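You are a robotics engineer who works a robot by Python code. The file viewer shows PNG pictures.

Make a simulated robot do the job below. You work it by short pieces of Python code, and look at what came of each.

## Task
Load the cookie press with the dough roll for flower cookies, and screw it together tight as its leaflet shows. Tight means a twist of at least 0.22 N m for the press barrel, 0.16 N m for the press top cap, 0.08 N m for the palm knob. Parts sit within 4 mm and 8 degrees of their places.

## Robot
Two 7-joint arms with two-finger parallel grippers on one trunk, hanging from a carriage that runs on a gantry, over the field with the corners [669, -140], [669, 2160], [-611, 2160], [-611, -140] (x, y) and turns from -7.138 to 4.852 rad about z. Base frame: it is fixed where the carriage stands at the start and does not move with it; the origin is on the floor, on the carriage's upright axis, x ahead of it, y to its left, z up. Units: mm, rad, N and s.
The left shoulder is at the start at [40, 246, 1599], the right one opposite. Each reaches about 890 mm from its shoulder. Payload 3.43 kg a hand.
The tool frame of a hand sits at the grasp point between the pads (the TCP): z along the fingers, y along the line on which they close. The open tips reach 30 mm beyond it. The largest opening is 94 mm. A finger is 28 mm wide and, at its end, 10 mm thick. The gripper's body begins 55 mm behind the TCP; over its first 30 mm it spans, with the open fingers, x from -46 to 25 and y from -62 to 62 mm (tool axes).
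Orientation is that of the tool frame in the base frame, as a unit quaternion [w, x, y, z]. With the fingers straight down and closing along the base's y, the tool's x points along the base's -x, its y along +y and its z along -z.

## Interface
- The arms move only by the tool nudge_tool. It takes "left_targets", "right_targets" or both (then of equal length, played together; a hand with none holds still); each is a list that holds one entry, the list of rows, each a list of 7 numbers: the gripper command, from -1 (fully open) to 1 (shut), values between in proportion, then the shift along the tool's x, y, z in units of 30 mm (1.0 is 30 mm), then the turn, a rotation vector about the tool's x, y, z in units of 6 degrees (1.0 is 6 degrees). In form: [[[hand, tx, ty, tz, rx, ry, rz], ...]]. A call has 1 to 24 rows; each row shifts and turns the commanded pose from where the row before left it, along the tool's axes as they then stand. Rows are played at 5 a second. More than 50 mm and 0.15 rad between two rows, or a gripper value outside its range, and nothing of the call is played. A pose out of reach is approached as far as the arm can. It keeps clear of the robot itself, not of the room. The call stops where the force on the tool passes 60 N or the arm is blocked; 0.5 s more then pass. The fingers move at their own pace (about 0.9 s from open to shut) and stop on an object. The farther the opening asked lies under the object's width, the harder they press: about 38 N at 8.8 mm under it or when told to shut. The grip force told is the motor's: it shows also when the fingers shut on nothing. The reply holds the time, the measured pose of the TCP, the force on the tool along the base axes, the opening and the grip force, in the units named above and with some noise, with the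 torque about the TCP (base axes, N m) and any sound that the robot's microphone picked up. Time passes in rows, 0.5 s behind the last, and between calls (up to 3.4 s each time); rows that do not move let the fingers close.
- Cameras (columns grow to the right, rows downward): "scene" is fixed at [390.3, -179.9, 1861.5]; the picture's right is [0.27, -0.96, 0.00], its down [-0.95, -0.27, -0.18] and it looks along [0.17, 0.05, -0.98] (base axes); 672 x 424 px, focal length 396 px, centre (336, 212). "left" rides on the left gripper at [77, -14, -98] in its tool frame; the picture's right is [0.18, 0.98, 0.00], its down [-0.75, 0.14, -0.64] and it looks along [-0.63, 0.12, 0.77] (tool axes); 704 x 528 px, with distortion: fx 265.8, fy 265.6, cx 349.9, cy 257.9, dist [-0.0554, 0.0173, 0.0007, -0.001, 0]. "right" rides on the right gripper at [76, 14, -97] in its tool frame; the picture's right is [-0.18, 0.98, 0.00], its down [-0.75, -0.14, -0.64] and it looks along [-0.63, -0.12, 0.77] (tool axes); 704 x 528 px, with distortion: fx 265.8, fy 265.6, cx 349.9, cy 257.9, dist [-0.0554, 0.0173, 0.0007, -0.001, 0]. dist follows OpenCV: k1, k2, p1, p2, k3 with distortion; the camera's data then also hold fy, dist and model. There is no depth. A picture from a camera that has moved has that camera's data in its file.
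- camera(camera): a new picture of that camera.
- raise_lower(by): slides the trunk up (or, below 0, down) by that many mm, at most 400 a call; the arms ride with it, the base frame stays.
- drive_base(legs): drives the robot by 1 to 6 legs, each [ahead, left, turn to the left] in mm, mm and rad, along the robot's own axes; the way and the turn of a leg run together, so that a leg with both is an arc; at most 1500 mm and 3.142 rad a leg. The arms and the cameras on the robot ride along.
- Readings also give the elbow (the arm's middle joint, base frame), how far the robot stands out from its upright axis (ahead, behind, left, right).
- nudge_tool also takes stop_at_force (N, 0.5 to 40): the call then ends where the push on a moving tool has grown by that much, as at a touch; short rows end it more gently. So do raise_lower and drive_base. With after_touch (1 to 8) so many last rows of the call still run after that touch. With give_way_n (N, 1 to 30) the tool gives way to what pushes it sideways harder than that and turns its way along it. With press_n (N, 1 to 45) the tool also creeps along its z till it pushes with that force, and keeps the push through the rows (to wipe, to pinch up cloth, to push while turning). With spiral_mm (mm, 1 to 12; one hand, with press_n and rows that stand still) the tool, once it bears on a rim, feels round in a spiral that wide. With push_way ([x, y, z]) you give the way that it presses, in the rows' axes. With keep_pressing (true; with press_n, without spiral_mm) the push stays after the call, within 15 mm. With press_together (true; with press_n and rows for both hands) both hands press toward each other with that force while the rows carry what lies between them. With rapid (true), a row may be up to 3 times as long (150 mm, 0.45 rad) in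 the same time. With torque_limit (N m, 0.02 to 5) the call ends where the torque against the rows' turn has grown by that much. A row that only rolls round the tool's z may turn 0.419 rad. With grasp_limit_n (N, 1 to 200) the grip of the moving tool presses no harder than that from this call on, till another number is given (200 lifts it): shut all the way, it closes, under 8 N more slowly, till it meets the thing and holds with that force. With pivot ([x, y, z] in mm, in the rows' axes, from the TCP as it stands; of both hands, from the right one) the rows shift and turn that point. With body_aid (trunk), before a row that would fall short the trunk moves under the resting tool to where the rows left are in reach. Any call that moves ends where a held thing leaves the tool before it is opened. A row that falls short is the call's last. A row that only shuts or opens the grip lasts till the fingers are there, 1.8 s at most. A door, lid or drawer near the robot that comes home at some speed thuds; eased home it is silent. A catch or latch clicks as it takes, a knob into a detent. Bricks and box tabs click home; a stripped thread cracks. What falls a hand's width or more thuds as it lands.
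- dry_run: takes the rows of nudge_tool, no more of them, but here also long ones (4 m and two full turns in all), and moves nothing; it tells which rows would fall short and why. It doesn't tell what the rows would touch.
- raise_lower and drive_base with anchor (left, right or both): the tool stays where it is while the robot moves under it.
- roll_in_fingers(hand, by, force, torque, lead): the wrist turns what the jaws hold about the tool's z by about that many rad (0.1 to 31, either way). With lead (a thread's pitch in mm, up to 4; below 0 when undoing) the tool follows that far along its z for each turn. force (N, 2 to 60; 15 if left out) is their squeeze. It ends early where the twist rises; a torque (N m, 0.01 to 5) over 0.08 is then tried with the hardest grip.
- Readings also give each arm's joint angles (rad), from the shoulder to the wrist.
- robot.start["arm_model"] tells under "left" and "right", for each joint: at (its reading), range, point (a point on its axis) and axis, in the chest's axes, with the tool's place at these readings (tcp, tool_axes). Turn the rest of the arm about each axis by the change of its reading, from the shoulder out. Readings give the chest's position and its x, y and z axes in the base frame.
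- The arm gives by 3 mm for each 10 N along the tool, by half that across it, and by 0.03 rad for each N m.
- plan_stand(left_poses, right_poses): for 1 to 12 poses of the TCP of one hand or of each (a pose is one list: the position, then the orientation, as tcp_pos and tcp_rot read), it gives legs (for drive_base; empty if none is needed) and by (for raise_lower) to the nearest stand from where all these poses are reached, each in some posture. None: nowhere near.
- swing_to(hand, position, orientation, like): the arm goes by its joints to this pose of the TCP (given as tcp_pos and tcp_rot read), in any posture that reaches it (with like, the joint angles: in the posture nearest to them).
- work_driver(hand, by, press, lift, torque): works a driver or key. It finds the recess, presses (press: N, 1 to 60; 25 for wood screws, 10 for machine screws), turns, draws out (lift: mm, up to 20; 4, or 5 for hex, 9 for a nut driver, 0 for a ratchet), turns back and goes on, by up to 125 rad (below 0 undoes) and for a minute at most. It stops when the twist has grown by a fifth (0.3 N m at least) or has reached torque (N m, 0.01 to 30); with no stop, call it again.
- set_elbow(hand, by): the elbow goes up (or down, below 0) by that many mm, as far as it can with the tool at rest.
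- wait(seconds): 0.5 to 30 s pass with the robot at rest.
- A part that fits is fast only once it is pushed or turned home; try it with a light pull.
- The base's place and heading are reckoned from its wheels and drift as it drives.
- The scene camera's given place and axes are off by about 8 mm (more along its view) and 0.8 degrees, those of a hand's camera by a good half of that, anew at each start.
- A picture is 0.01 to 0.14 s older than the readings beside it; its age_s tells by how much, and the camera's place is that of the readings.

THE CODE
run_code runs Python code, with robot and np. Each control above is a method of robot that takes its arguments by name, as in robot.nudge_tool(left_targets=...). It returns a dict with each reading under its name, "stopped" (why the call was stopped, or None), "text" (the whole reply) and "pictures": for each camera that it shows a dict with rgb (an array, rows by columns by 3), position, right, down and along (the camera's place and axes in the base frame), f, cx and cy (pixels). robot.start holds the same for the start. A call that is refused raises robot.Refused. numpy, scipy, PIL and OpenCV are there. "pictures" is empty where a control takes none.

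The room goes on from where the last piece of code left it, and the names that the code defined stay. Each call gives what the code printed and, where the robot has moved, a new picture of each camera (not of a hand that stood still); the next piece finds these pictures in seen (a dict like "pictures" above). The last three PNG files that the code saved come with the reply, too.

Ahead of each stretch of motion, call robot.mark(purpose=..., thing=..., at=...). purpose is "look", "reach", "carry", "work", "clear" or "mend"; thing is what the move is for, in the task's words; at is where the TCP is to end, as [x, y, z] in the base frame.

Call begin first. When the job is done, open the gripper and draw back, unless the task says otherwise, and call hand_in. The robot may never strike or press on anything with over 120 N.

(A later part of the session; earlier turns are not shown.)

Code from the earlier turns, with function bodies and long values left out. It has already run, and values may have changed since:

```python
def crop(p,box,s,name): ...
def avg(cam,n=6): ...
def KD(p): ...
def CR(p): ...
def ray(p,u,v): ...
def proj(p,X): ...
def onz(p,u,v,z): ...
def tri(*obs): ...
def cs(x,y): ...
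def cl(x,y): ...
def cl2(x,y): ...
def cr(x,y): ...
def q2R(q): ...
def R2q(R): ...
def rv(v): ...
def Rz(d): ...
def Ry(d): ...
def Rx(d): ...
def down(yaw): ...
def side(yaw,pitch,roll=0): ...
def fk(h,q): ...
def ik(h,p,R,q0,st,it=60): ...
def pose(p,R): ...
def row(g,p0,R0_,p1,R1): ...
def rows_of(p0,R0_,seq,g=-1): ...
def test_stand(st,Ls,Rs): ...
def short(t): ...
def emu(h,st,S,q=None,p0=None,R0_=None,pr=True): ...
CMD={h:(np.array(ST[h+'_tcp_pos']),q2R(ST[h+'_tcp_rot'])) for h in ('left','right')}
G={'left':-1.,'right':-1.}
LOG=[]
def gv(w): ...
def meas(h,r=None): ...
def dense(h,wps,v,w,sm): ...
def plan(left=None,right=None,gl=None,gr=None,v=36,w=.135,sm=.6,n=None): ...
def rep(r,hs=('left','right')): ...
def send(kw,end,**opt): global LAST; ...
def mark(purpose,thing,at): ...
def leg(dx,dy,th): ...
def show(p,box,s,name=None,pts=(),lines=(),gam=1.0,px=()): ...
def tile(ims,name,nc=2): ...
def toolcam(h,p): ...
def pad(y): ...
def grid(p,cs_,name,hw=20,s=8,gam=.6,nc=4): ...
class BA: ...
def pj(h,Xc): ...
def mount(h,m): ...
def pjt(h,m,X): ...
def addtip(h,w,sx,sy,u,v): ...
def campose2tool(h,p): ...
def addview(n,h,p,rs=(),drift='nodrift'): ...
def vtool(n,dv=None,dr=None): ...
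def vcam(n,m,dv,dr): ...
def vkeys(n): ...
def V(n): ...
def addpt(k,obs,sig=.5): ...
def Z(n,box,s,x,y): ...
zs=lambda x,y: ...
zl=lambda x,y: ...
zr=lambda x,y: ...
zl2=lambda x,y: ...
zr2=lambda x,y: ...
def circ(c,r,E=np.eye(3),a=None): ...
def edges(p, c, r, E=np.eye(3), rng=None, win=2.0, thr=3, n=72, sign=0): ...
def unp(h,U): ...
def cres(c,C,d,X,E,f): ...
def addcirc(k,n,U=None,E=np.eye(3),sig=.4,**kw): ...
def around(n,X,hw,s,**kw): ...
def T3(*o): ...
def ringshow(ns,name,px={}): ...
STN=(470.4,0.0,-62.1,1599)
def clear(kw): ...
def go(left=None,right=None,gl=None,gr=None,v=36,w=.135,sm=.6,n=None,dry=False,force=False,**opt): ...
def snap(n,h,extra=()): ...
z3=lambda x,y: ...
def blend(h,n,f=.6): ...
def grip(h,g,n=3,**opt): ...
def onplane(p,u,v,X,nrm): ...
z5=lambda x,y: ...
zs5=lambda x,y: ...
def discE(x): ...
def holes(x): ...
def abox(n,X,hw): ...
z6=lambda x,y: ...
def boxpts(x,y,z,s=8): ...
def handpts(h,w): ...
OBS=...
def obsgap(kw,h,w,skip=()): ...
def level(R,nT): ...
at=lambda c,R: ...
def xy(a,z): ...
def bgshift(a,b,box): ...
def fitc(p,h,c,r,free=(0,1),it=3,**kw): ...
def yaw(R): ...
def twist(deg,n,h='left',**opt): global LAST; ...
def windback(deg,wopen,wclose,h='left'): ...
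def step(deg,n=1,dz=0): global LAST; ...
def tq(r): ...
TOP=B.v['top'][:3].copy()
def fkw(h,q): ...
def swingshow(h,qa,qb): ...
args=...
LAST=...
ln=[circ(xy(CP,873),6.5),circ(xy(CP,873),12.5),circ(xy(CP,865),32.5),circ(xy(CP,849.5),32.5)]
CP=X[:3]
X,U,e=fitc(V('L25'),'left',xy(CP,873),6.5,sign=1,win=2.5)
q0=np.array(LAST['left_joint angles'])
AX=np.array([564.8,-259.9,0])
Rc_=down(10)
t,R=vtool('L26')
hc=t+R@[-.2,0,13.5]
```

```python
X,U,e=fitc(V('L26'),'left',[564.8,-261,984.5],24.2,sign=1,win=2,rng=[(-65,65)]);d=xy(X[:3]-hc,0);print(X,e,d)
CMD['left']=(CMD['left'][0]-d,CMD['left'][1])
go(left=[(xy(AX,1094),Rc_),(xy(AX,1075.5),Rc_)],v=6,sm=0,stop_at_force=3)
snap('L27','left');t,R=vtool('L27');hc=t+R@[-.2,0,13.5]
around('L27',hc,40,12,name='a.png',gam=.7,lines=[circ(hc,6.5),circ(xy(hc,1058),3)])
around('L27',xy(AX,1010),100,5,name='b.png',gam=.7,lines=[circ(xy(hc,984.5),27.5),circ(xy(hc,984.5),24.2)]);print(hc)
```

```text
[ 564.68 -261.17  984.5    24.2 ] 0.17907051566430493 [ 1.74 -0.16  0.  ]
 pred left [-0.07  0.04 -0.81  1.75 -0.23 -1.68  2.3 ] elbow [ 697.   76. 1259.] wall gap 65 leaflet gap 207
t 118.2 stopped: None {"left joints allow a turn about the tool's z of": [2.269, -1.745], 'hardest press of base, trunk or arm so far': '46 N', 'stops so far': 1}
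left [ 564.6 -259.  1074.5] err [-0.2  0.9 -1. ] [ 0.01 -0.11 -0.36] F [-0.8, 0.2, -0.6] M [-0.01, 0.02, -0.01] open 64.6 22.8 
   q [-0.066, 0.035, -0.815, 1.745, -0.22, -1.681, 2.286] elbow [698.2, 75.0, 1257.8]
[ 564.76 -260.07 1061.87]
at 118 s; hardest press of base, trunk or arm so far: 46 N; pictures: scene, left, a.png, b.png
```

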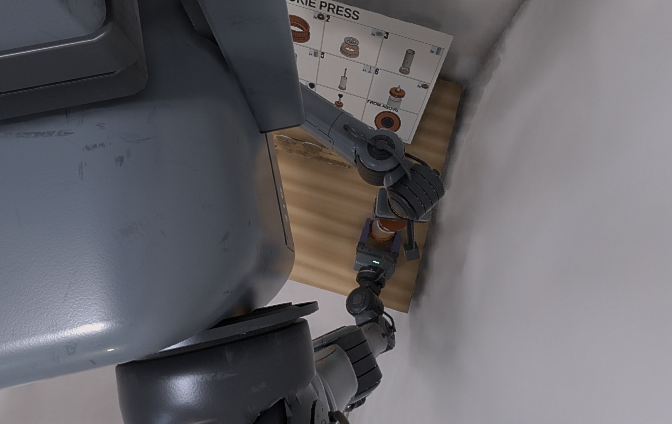

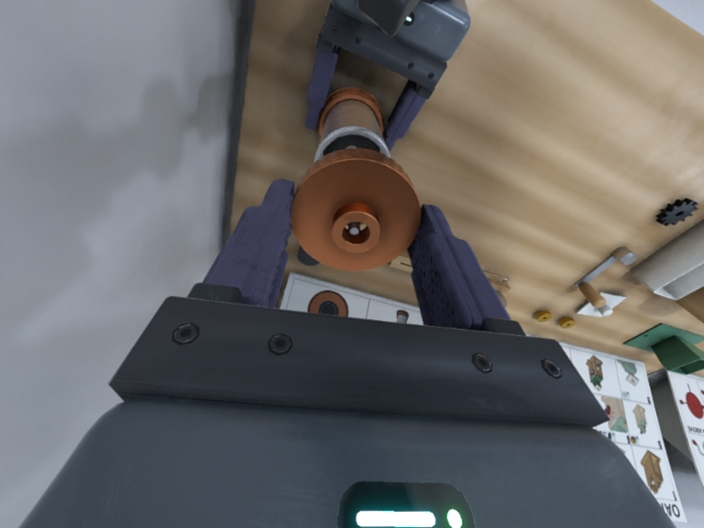

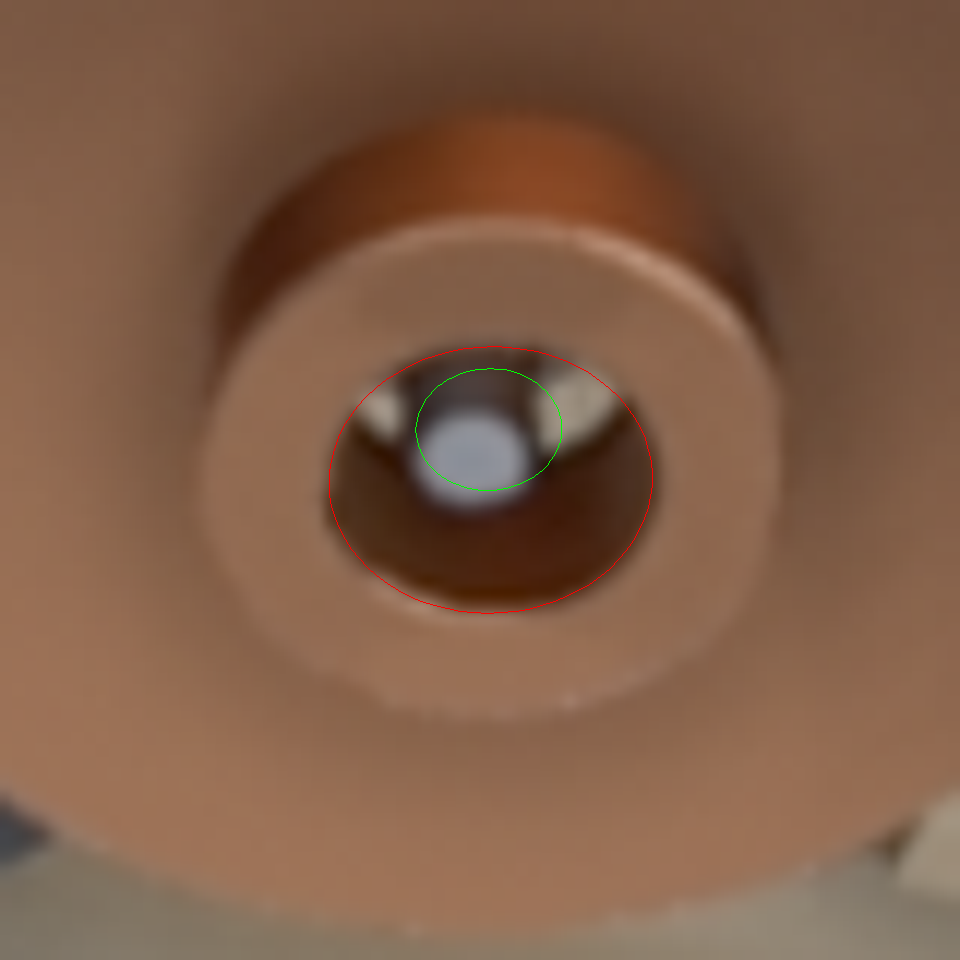

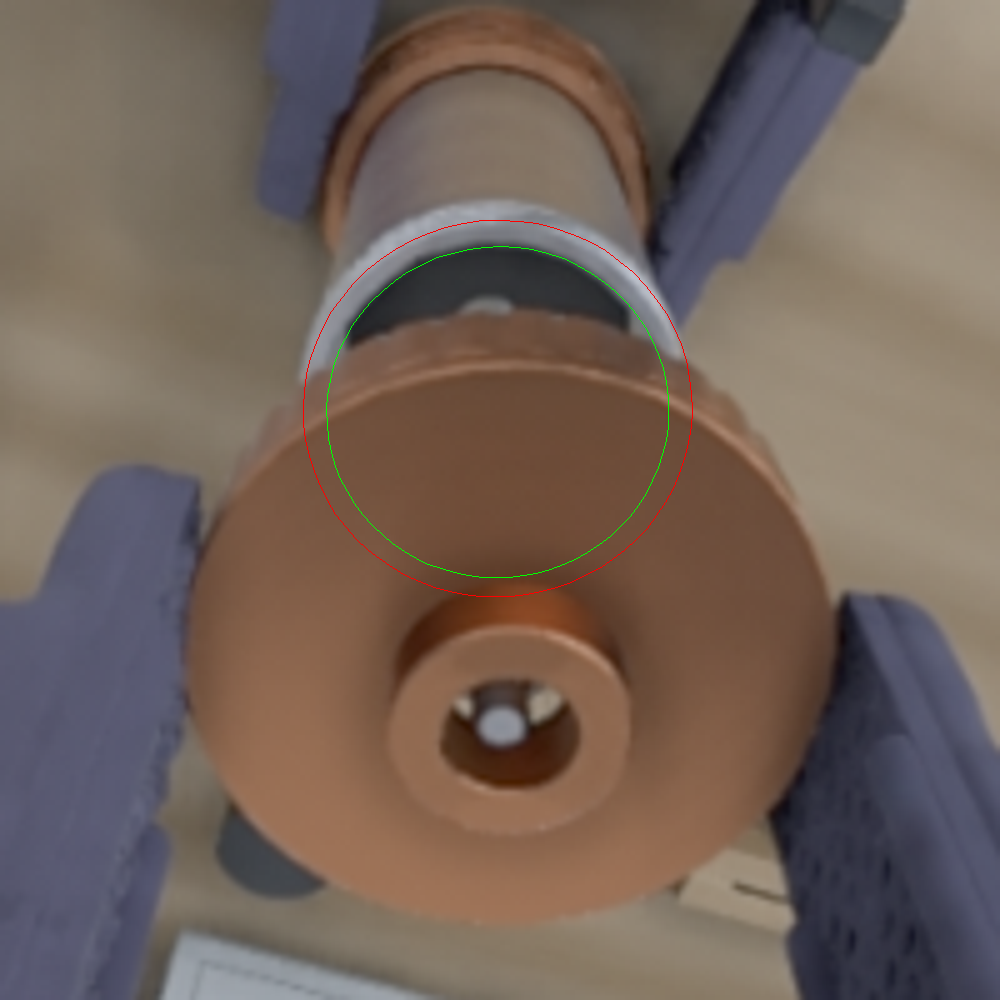

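```python
p0=CMD['left'][0];p1=p0+Rc_@[-.5,-.6,0];p2=p0+Rc_@[-.1,-.4,0]
mark('carry','press top cap',xy(p2,1013))
go(left=[(xy(p1,1073),Rc_),(xy(p1,1065),Rc_),(xy(p2,1030),Rc_),(xy(p2,1010),Rc_)],v=3.1,sm=0,stop_at_force=3.5)
snap('L28','left');t,R=vtool('L28');hc=t+R@[-.2,0,13.5];print(hc,LAST['right_ft_force'])
around('L28',hc,100,5,name='a.png',gam=.7,lines=[circ(hc,6.5),circ(xy(hc,1058),3)])
show(avg('right'),(0,0,704,330),2,'b.png',gam=.7);
```

```text
pred left [-0.02  0.05 -0.86  1.55 -0.2  -1.49  2.31] elbow [ 707.   66. 1259.] wall gap 65 leaflet gap 198
t 123.2 stopped: stopped in row 23 (left hand): the force on the tool changed by as much as was asked; the commanded pose now lies on the row's line, as far along as the tool got {"left joints allow a turn about the tool's z of": [6.283, -1.92], 'hardest press of base, trunk or arm so far': '46 N', 'stops so far': 1, 'stopped in row 23 (left hand)': "the force on the tool changed by as much as was asked; the commanded pose now lies on the row's line, as far along as the tool got"}
left [ 564.8 -260.3 1015.6] err [0. 0. 0.] [0. 0. 0.] F [-0.2, 0.9, 0.0] M [0.03, -0.02, -0.02] open 64.6 22.7 
   q [-0.03, 0.051, -0.853, 1.571, -0.185, -1.515, 2.292] elbow [707.0, 69.2, 1258.6]
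[ 564.85 -261.   1002.05] [0.0, -1.5, -0.4]
at 123 s; hardest press of base, trunk or arm so far: 46 N; pictures: scene, left, a.png, b.png
```

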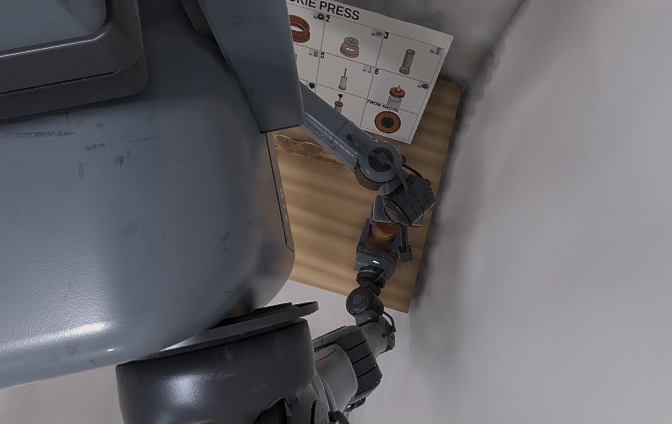

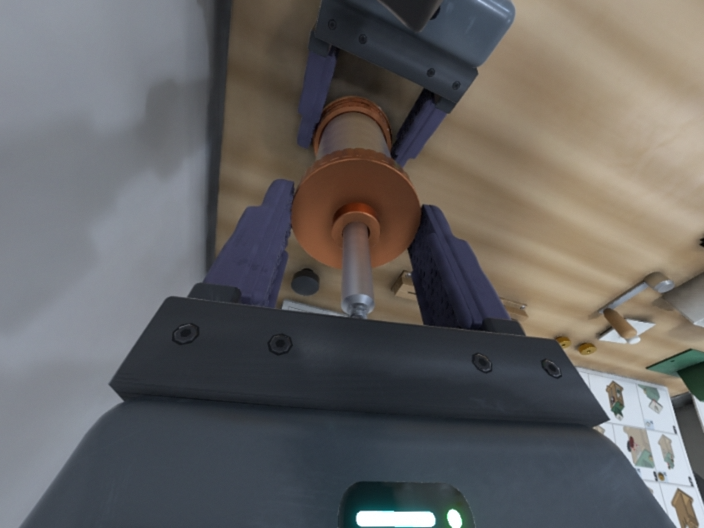

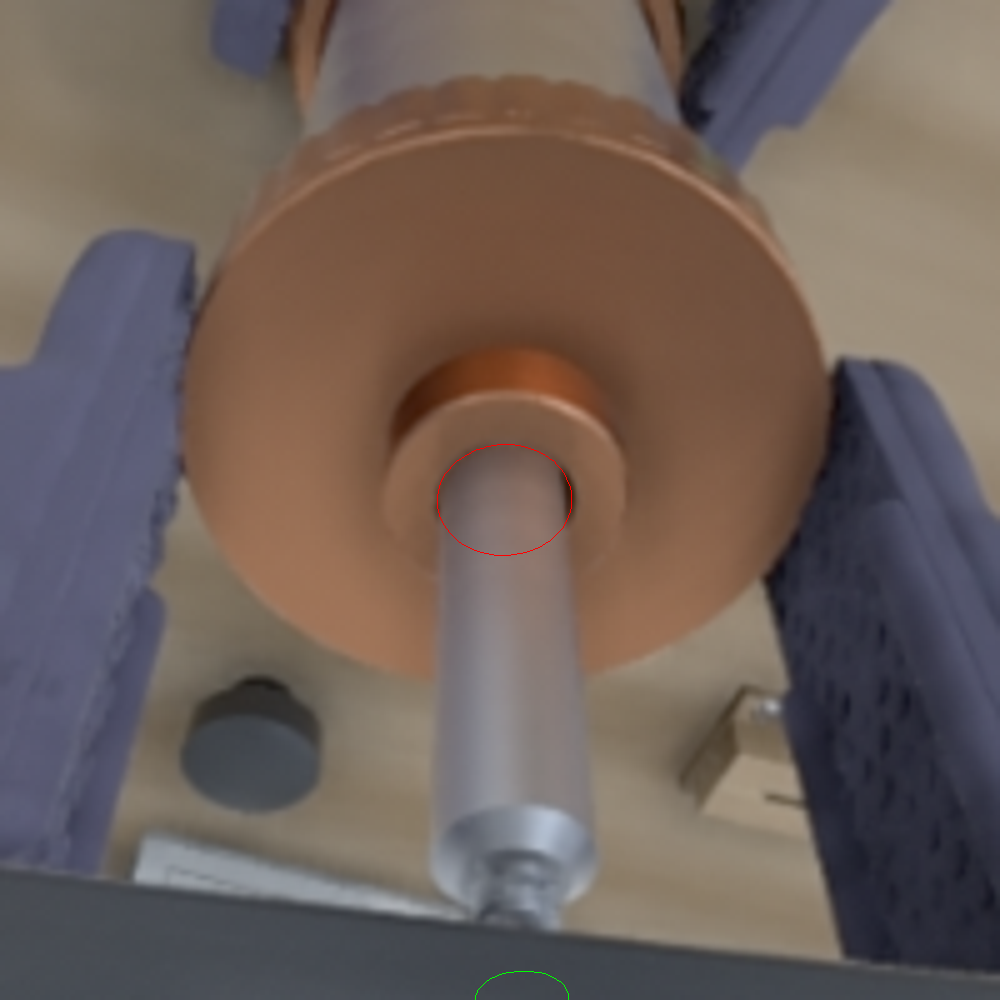

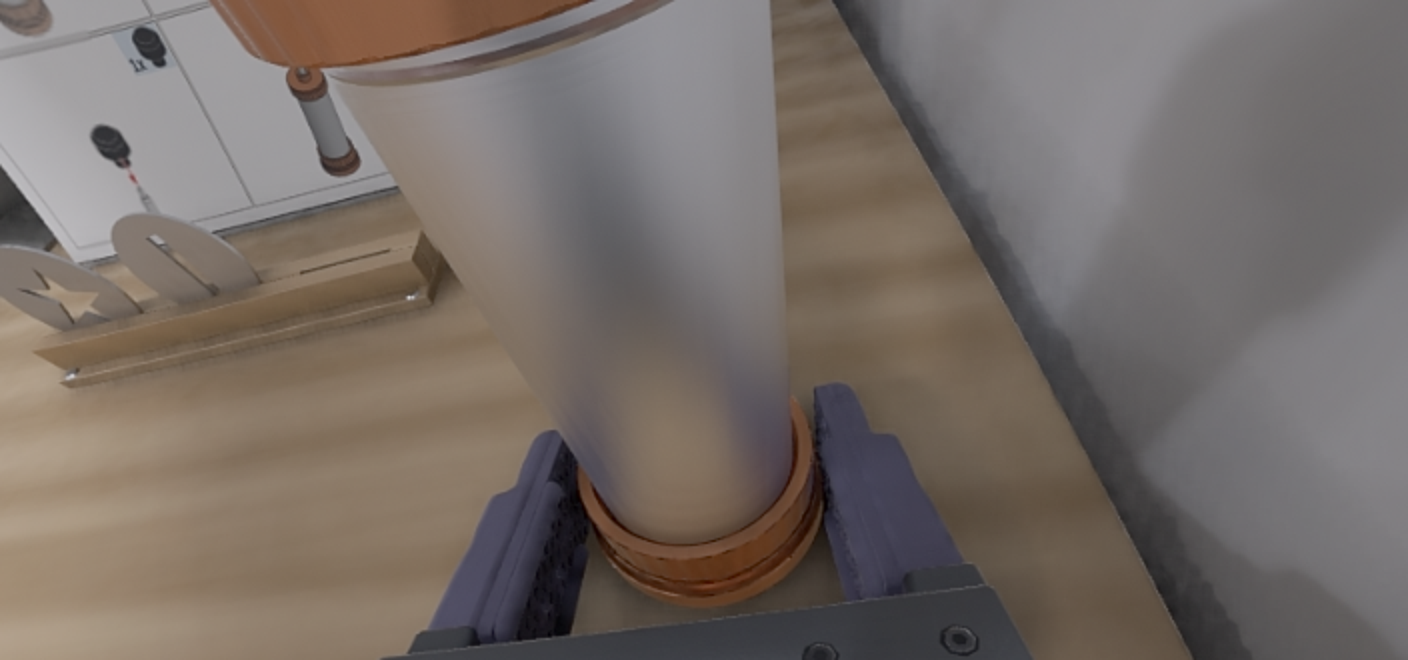

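```python
mark('work','press top cap',xy(AX,1009.5))
kw={'left_targets':[[[G['left'],0,0,0,0,0,375/24/6]]*24]};t=robot.dry_run(**kw)['text'];print(t);assert clear(kw) and 'short' not in t
twist(375,24,press_n=3,torque_limit=0.15)
show(avg('right'),(0,0,704,330),2,'b.png',gam=.7);
```

```text
every row is in reach
 pred left [ 1.01 -0.   -2.01  1.45 -1.07 -0.51 -2.27] elbow [ 812. -181. 1408.] wall gap 17 leaflet gap 113
t 128.5 stopped: None {"left joints allow a turn about the tool's z of": [1.047, -6.283], 'hardest press of base, trunk or arm so far': '46 N', 'stops so far': 1}
left [ 565.5 -260.8 1012.3] err [0. 0. 0.] [0. 0. 0.] F [-3.7, 0.1, -0.5] M [-0.11, 0.1, 0.02] open 64.6 22.3 
   q [0.991, 0.01, -1.986, 1.445, -1.077, -0.52, -2.293] elbow [814.5, -176.7, 1402.3]
right [ 544.  -259.7  878.9] err [-1.5   0.55  2.1 ] [ 0.35 -0.06 -0.31] F [0.5, 0.5, 2.8] M [0.05, -0.01, 0.0] open 69.9 37.9 
   q [0.11, 0.072, -0.199, 0.258, -1.011, 0.468, 2.229] elbow [286.2, -217.3, 1266.7]
yaw 9.6 -> -5.0 tool z [ -0.22   0.24 -57.3 ]
at 128 s; hardest press of base, trunk or arm so far: 46 N; pictures: scene, left, b.png
```

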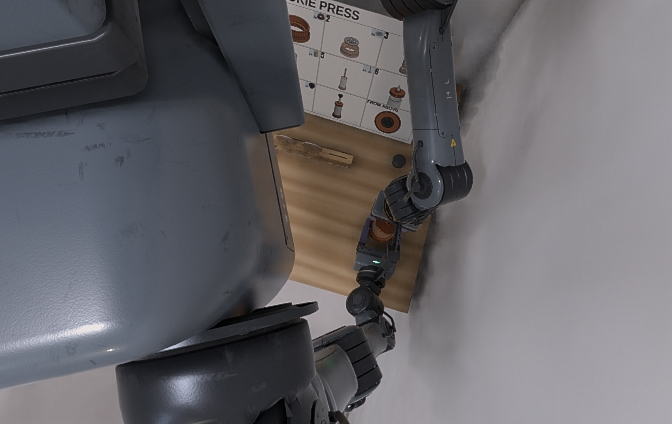

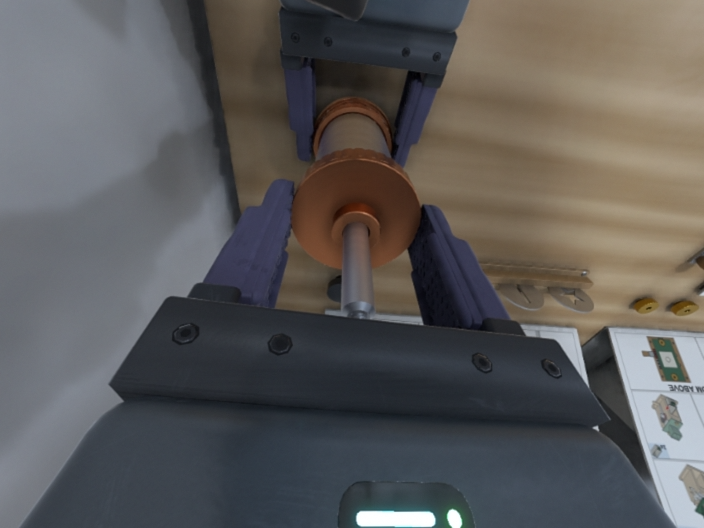

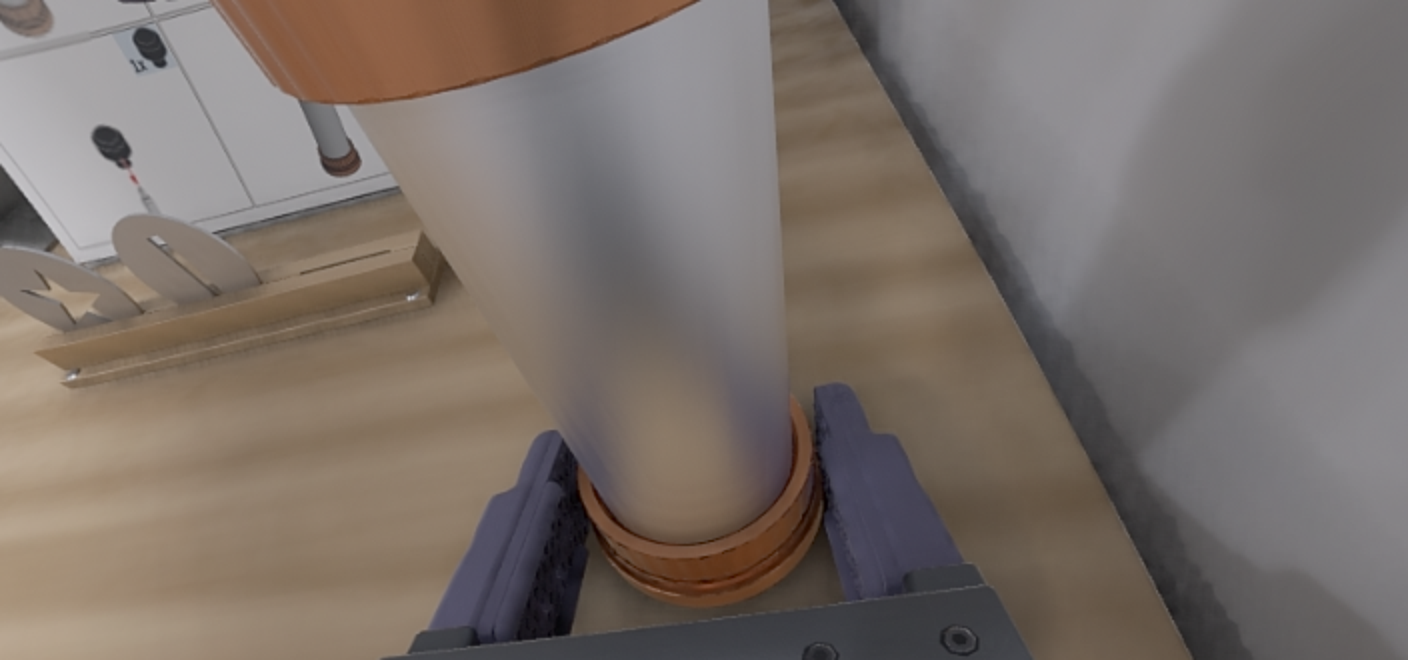

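```python
r=windback(400,73,59.5)
if not r['stopped']: twist(305,24,press_n=3,torque_limit=0.14)
show(avg('right'),(0,0,704,330),2,'b.png',gam=.7);
```

```text
every row is in reach
 pred left [-0.05  0.04 -0.88  1.56  0.07 -1.5   2.5 ] elbow [ 699.   71. 1259.] wall gap 16 leaflet gap 113
t 134.4 stopped: None {'left_mean force': [-0.6, 1.58, 0.34], 'right_mean force': [0.29, -0.89, 0.07], "left joints allow a turn about the tool's z of": [6.283, -1.396], 'hardest press of base, trunk or arm so far': '46 N', 'stops so far': 1}
left [ 565.  -260.8 1012.1] err [-0.5  0.  -0.2] [ 0.2  -0.08 -0.15] F [-1.2, 2.2, 0.3] M [0.03, 0.02, -0.01] open 64.7 22.8 
   q [-0.049, 0.031, -0.901, 1.559, 0.199, -1.508, 2.395] elbow [695.9, 70.6, 1259.1]
t 139.8 stopped: None {"left joints allow a turn about the tool's z of": [2.793, -6.283], 'hardest press of base, trunk or arm so far': '46 N', 'stops so far': 1}
left [ 565.2 -260.1 1010.6] err [0. 0. 0.] [0. 0. 0.] F [-2.6, 1.8, 2.9] M [0.07, 0.03, -0.01] open 64.7 21.8 
   q [0.663, 0.103, -1.527, 1.382, -1.262, -0.859, -0.948] elbow [809.1, -103.0, 1333.4]
right [ 544.  -259.8  878.8] err [-1.5   0.45  2.  ] [ 0.42 -0.06 -0.41] F [0.8, -1.0, 1.0] M [0.1, 0.05, -0.05] open 69.9 37.3 
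   q [0.11, 0.072, -0.197, 0.258, -1.012, 0.468, 2.227] elbow [286.2, -217.3, 1266.7]
yaw 34.8 -> 89.7 tool z [ -0.24   0.24 -57.3 ]
at 140 s; hardest press of base, trunk or arm so far: 46 N; pictures: scene, left, b.png
```

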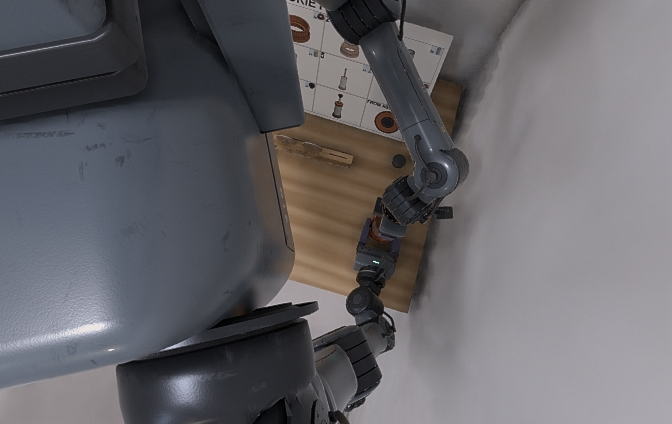

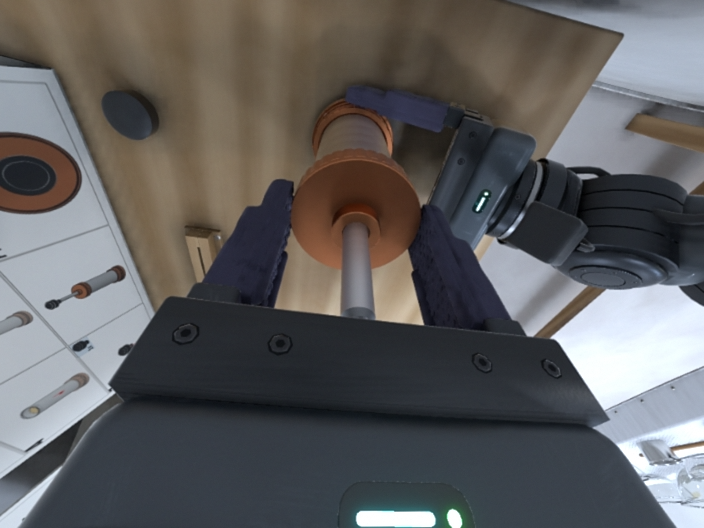

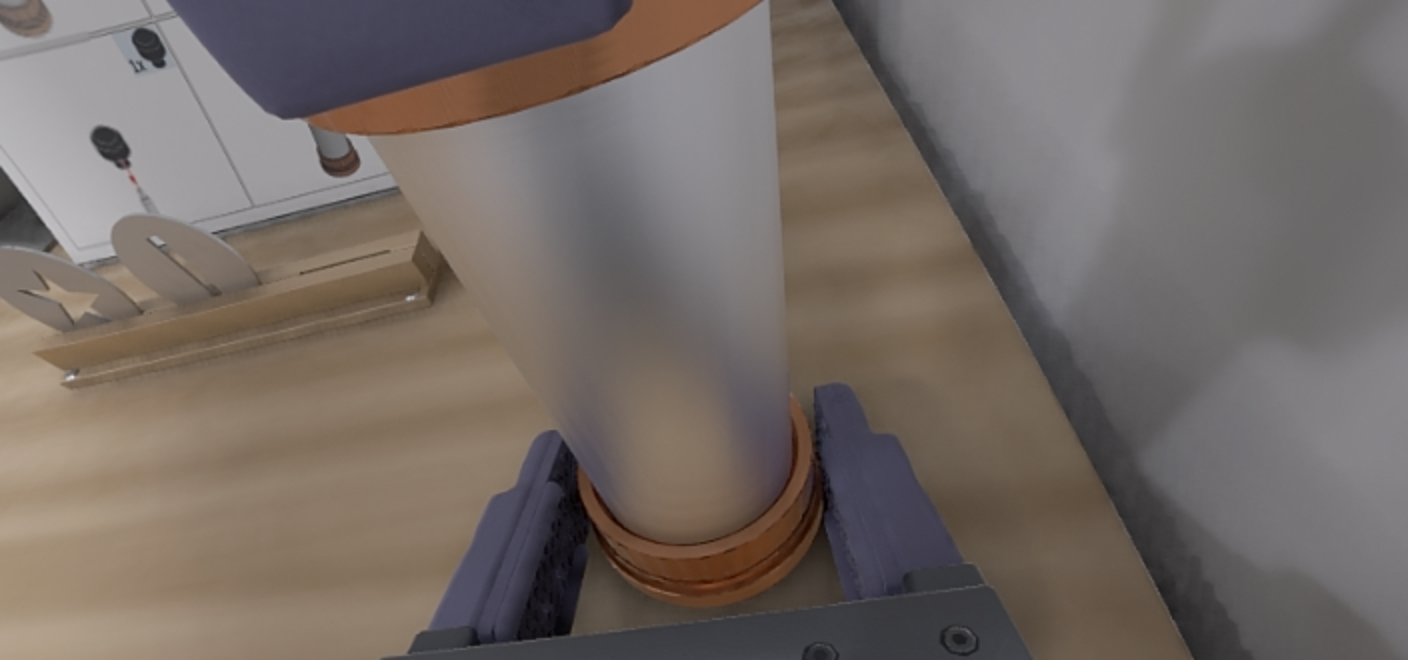

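```python
r=twist(54,24,press_n=3,torque_limit=0.11)
if not r['stopped']: twist(54,24,press_n=3,torque_limit=0.11)
```

```text
t 142.7 stopped: stopped in row 10 (left hand): the torque grew by the amount asked; the commanded pose is now the measured one {"left joints allow a turn about the tool's z of": [2.443, -6.283], 'hardest press of base, trunk or arm so far': '46 N', 'stops so far': 1, 'stopped in row 10 (left hand)': 'the torque grew by the amount asked; the commanded pose is now the measured one'}
left [ 565.7 -259.7 1010.4] err [0. 0. 0.] [0. 0. 0.] F [-1.4, 0.6, 0.3] M [0.02, 0.03, -0.09] open 64.7 21.7 
   q [0.731, 0.098, -1.627, 1.396, -1.227, -0.787, -1.255] elbow [817.3, -118.8, 1342.6]
right [ 544.1 -259.7  878.8] err [-1.4   0.55  2.  ] [ 0.32 -0.13 -0.47] F [0.5, -0.4, 1.4] M [0.02, 0.02, 0.05] open 69.9 37.6 
   q [0.108, 0.072, -0.195, 0.258, -1.011, 0.468, 2.225] elbow [283.1, -217.9, 1264.0]
yaw 89.7 -> 68.5 tool z [ -0.22   0.12 -57.3 ]
at 143 s; hardest press of base, trunk or arm so far: 46 N; pictures: scene, left
```

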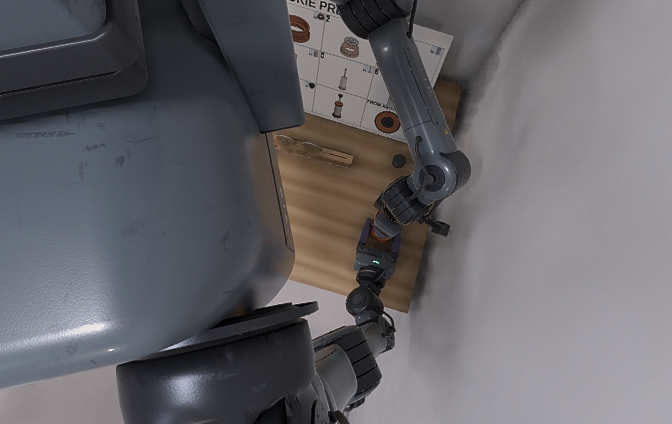

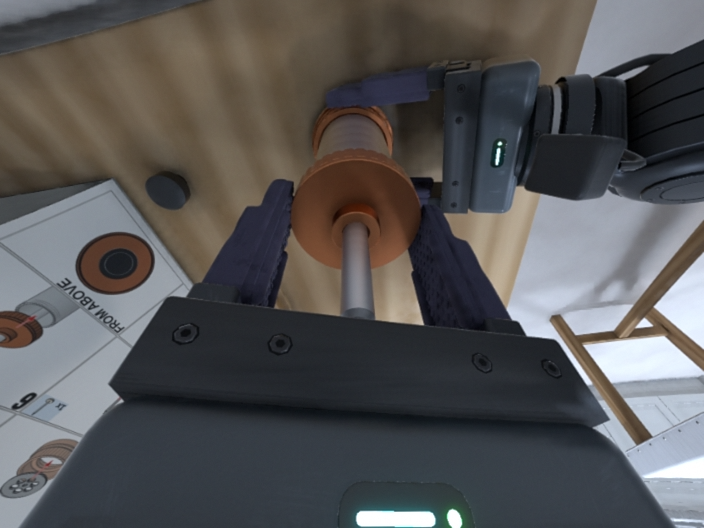

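```python
T=step(2.2)
for i in range(8):
    if LAST['stopped'] or (T>.22 and LAST['left_moment'][2]>.24): break
    T=step(1.3)
```

```text
yaw 66.9 z 1010.3 tq 0.20 0.11 [-0.6, 1.1, -0.1] 64.7 22.4 None []
yaw 65.8 z 1009.9 tq 0.21 0.13 [-0.7, -0.4, 0.8] 64.7 22.6 None []
yaw 64.7 z 1009.9 tq 0.21 0.16 [-0.6, -1.0, 0.3] 64.7 22.0 None []
yaw 63.4 z 1009.9 tq 0.20 0.20 [-0.5, -1.4, -0.1] 64.7 22.3 None []
yaw 62.3 z 1009.9 tq 0.24 0.19 [0.1, 0.1, -0.6] 64.7 22.4 None []
yaw 60.8 z 1009.9 tq 0.24 0.21 [1.1, -0.4, 0.3] 64.7 22.0 None []
yaw 59.6 z 1009.8 tq 0.22 0.22 [0.2, 1.0, 0.5] 64.7 22.3 None []
yaw 58.3 z 1009.8 tq 0.26 0.24 [-0.4, 0.4, 0.5] 64.7 22.7 None []
at 146 s; hardest press of base, trunk or arm so far: 46 N; pictures: scene, left
```

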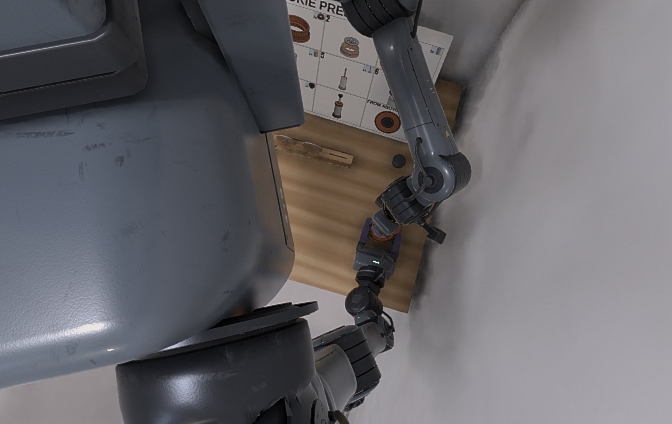

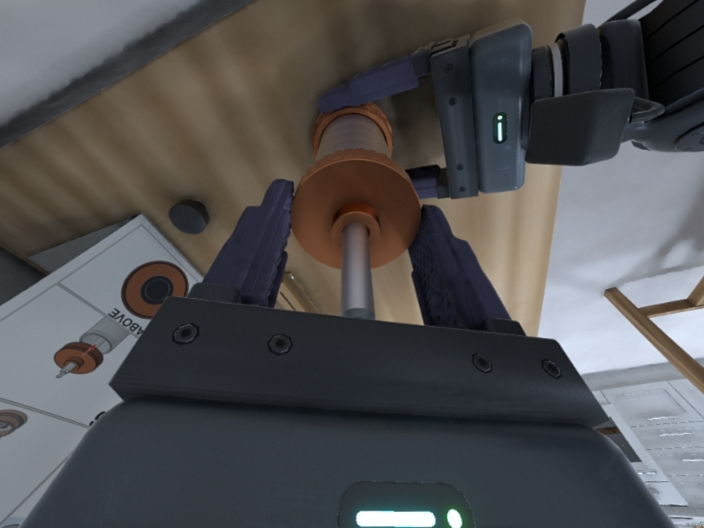

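```python
step(4,2);snap('L29','left')
KN=np.array([743.5,-255.5,875.5])
ln=[circ(KN,18),circ(xy(KN,866),18),circ(xy(KN,849.5),9.5),circ(xy(KN,862),9.5)]
ims=[]
for n in ('L19','L6','L7','L25','L24','L5'):
    p=V(n);hw=int(np.ptp(proj(p,np.concatenate(ln)),axis=0).max()*.65);ims.append(around(n,xy(KN,866),hw,240/hw,gam=.5,lines=ln))
tile(ims,'a.png',3)
```

```text
yaw 54.3 z 1009.8 tq 0.28 0.28 [-0.4, -0.6, 0.1] 64.7 21.6 None []
at 147 s; hardest press of base, trunk or arm so far: 46 N; pictures: scene, left, a.png
```

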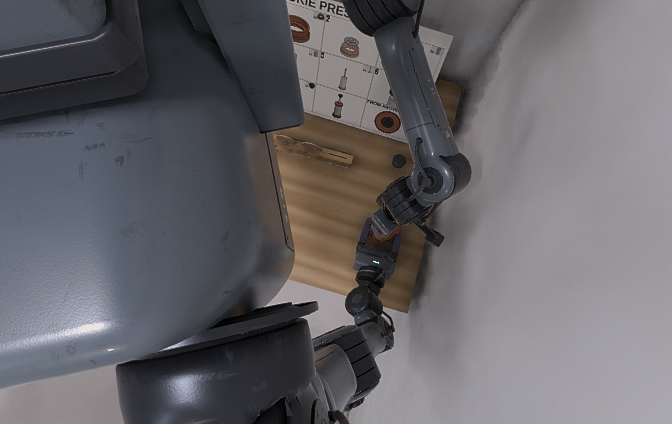

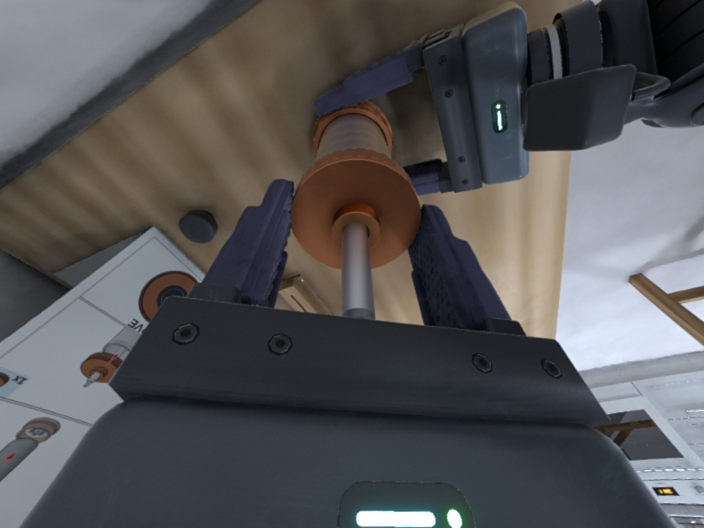

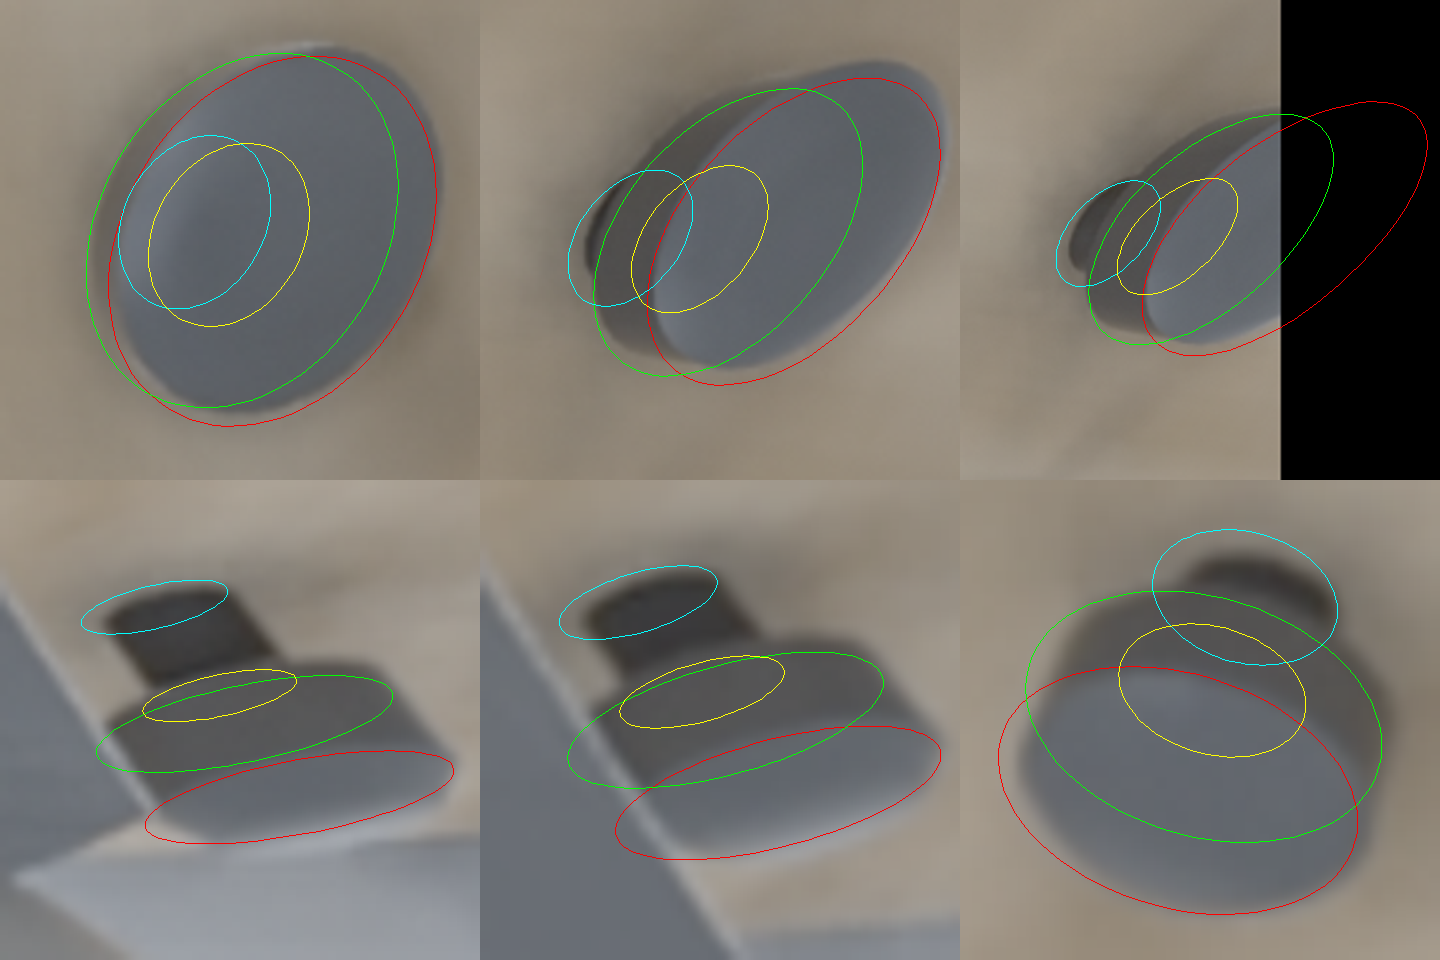

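```python
KN=np.array([744.9,-255.5,875.5]);OBS['knob']=(744.9,-255.5,18.5,878);OBS['press']=(565,-260,33,988);OBS['rod']=(565,-260,6.5,1059)
mark('clear','press top cap',xy(AX,1022))
grip('left',gv(76),n=1);CMD['left']=meas('left')
a1=dict(left=[(xy([565.2,-260],1022),down(-195))],w=.147)
go(dry=True,**a1);go(**a1)
a2=dict(left=[([635,-258,1025],down(-172)),(xy(KN,985),down(-115)),(xy(KN,935),down(-90))],gl=gv(62))
print(obsgap(plan(**a2)[0],'left',62));go(dry=True,**a2)
```

```text
t 148.0 stopped: None {'left_mean force': [0.02, 0.06, 0.26], 'right_mean force': [-0.08, 0.01, 0.21], "left joints allow a turn about the tool's z of": [2.094, -6.283], 'hardest press of base, trunk or arm so far': '46 N', 'stops so far': 1}
left [ 564.6 -260.  1009.8] err [-0.1  0.1  0. ] [ 0.05  0.15 -0.77] F [-0.6, 0.5, -0.2] M [0.0, 0.0, 0.0] open 75.8 0.1 
   q [0.778, 0.084, -1.695, 1.4, -1.206, -0.74, -1.468] elbow [815.8, -129.5, 1354.1]
 pred left [ 0.43  0.09 -1.18  1.39 -1.39 -1.13  0.19] elbow [ 780.  -55. 1295.] wall gap 17 leaflet gap 116
16 every row is in reach
 pred left [ 0.43  0.09 -1.18  1.39 -1.39 -1.13  0.19] elbow [ 780.  -55. 1295.] wall gap 17 leaflet gap 116
t 151.5 stopped: None {"left joints allow a turn about the tool's z of": [4.014, -5.585], 'hardest press of base, trunk or arm so far': '46 N', 'stops so far': 1}
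left [ 566.6 -258.5 1021.8] err [ 1.4  1.5 -0.2] [0.03 0.23 0.3 ] F [0.1, 0.2, -0.6] M [0.02, -0.02, 0.03] open 75.8 0.1 
   q [0.433, 0.094, -1.178, 1.398, -1.393, -1.126, 0.199] elbow [781.3, -52.7, 1295.9]
 gaps left {'knob': 30, 'ring': 109, 'press': 4, 'rod': 18} table 55
4.326086956521749
 pred left [ 0.19  0.3  -0.73  1.28 -0.82 -1.08  0.98] elbow [ 817.   42. 1280.] wall gap 35 leaflet gap 59
16 every row is in reach
at 152 s; hardest press of base, trunk or arm so far: 46 N; pictures: scene, left
```

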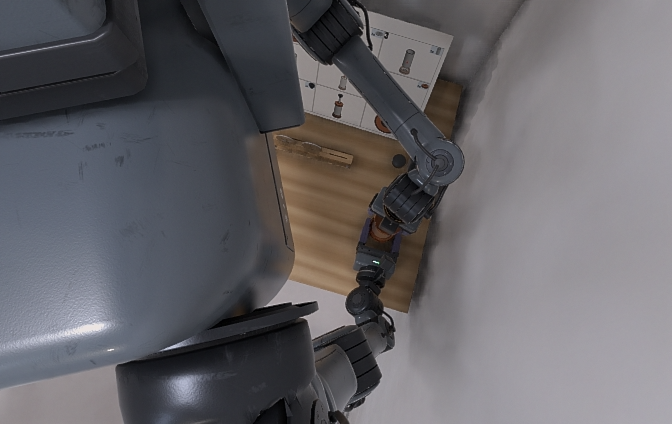

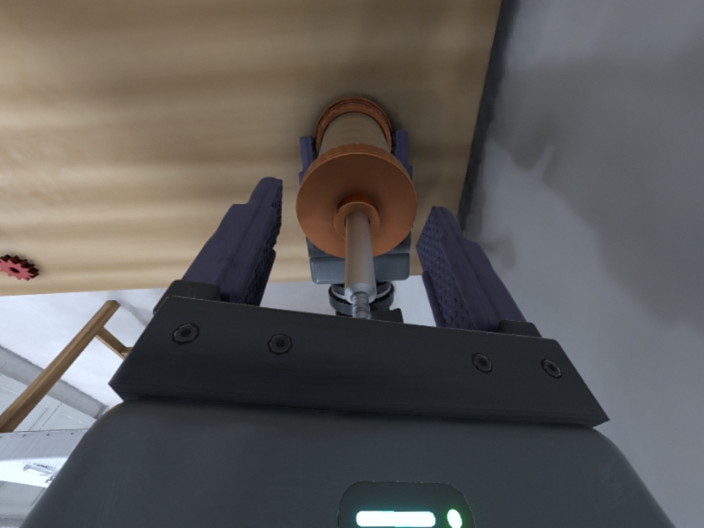

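```python
mark('reach','palm knob',xy(KN,935))
go(**a2);snap('L30','left')
ln=[circ(KN,18),circ(xy(KN,864),18)]
around('L30',KN,42,12,name='a.png',gam=.6,lines=ln)
for yw,pt in ((0,3),(-15,3),(-25,3)):
    RR=side(yw,pt,180);PR=xy([565,-260],1017)-RR[:,2]*16
    print(yw);go(right=[(xy(CMD['right'][0],960),side(yw/2,10,180)),(PR,RR)],gr=-1,dry=True)
```

```text
pred left [ 0.19  0.3  -0.73  1.28 -0.82 -1.08  0.98] elbow [ 817.   42. 1280.] wall gap 35 leaflet gap 59
t 155.1 stopped: None {"left joints allow a turn about the tool's z of": [5.411, -3.316], 'hardest press of base, trunk or arm so far': '46 N', 'stops so far': 1}
left [ 745.4 -254.8  935.1] err [0.5 0.7 0.1] [0.08 0.24 0.  ] F [-0.1, -0.5, 0.3] M [-0.05, 0.0, -0.02] open 62.1 0.0 
   q [0.19, 0.298, -0.724, 1.281, -0.833, -1.084, 0.99] elbow [819.9, 43.7, 1279.0]
0
 pred right [-0.25 -0.07  0.33  1.02 -1.44  0.08  2.34] elbow [ 258.  -95. 1264.] wall gap 42 leaflet gap 316
6 every row is in reach
-15
 pred right [-0.32 -0.29  0.6   1.07 -1.44  0.02  2.22] elbow [ 304.  -43. 1278.] wall gap 48 leaflet gap 315
6 every row is in reach
-25
 pred right [-0.37 -0.37  0.63  1.1  -1.37  0.11  2.16] elbow [ 321.  -18. 1290.] wall gap 49 leaflet gap 314
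7 every row is in reach
at 155 s; hardest press of base, trunk or arm so far: 46 N; pictures: scene, left, a.png
```

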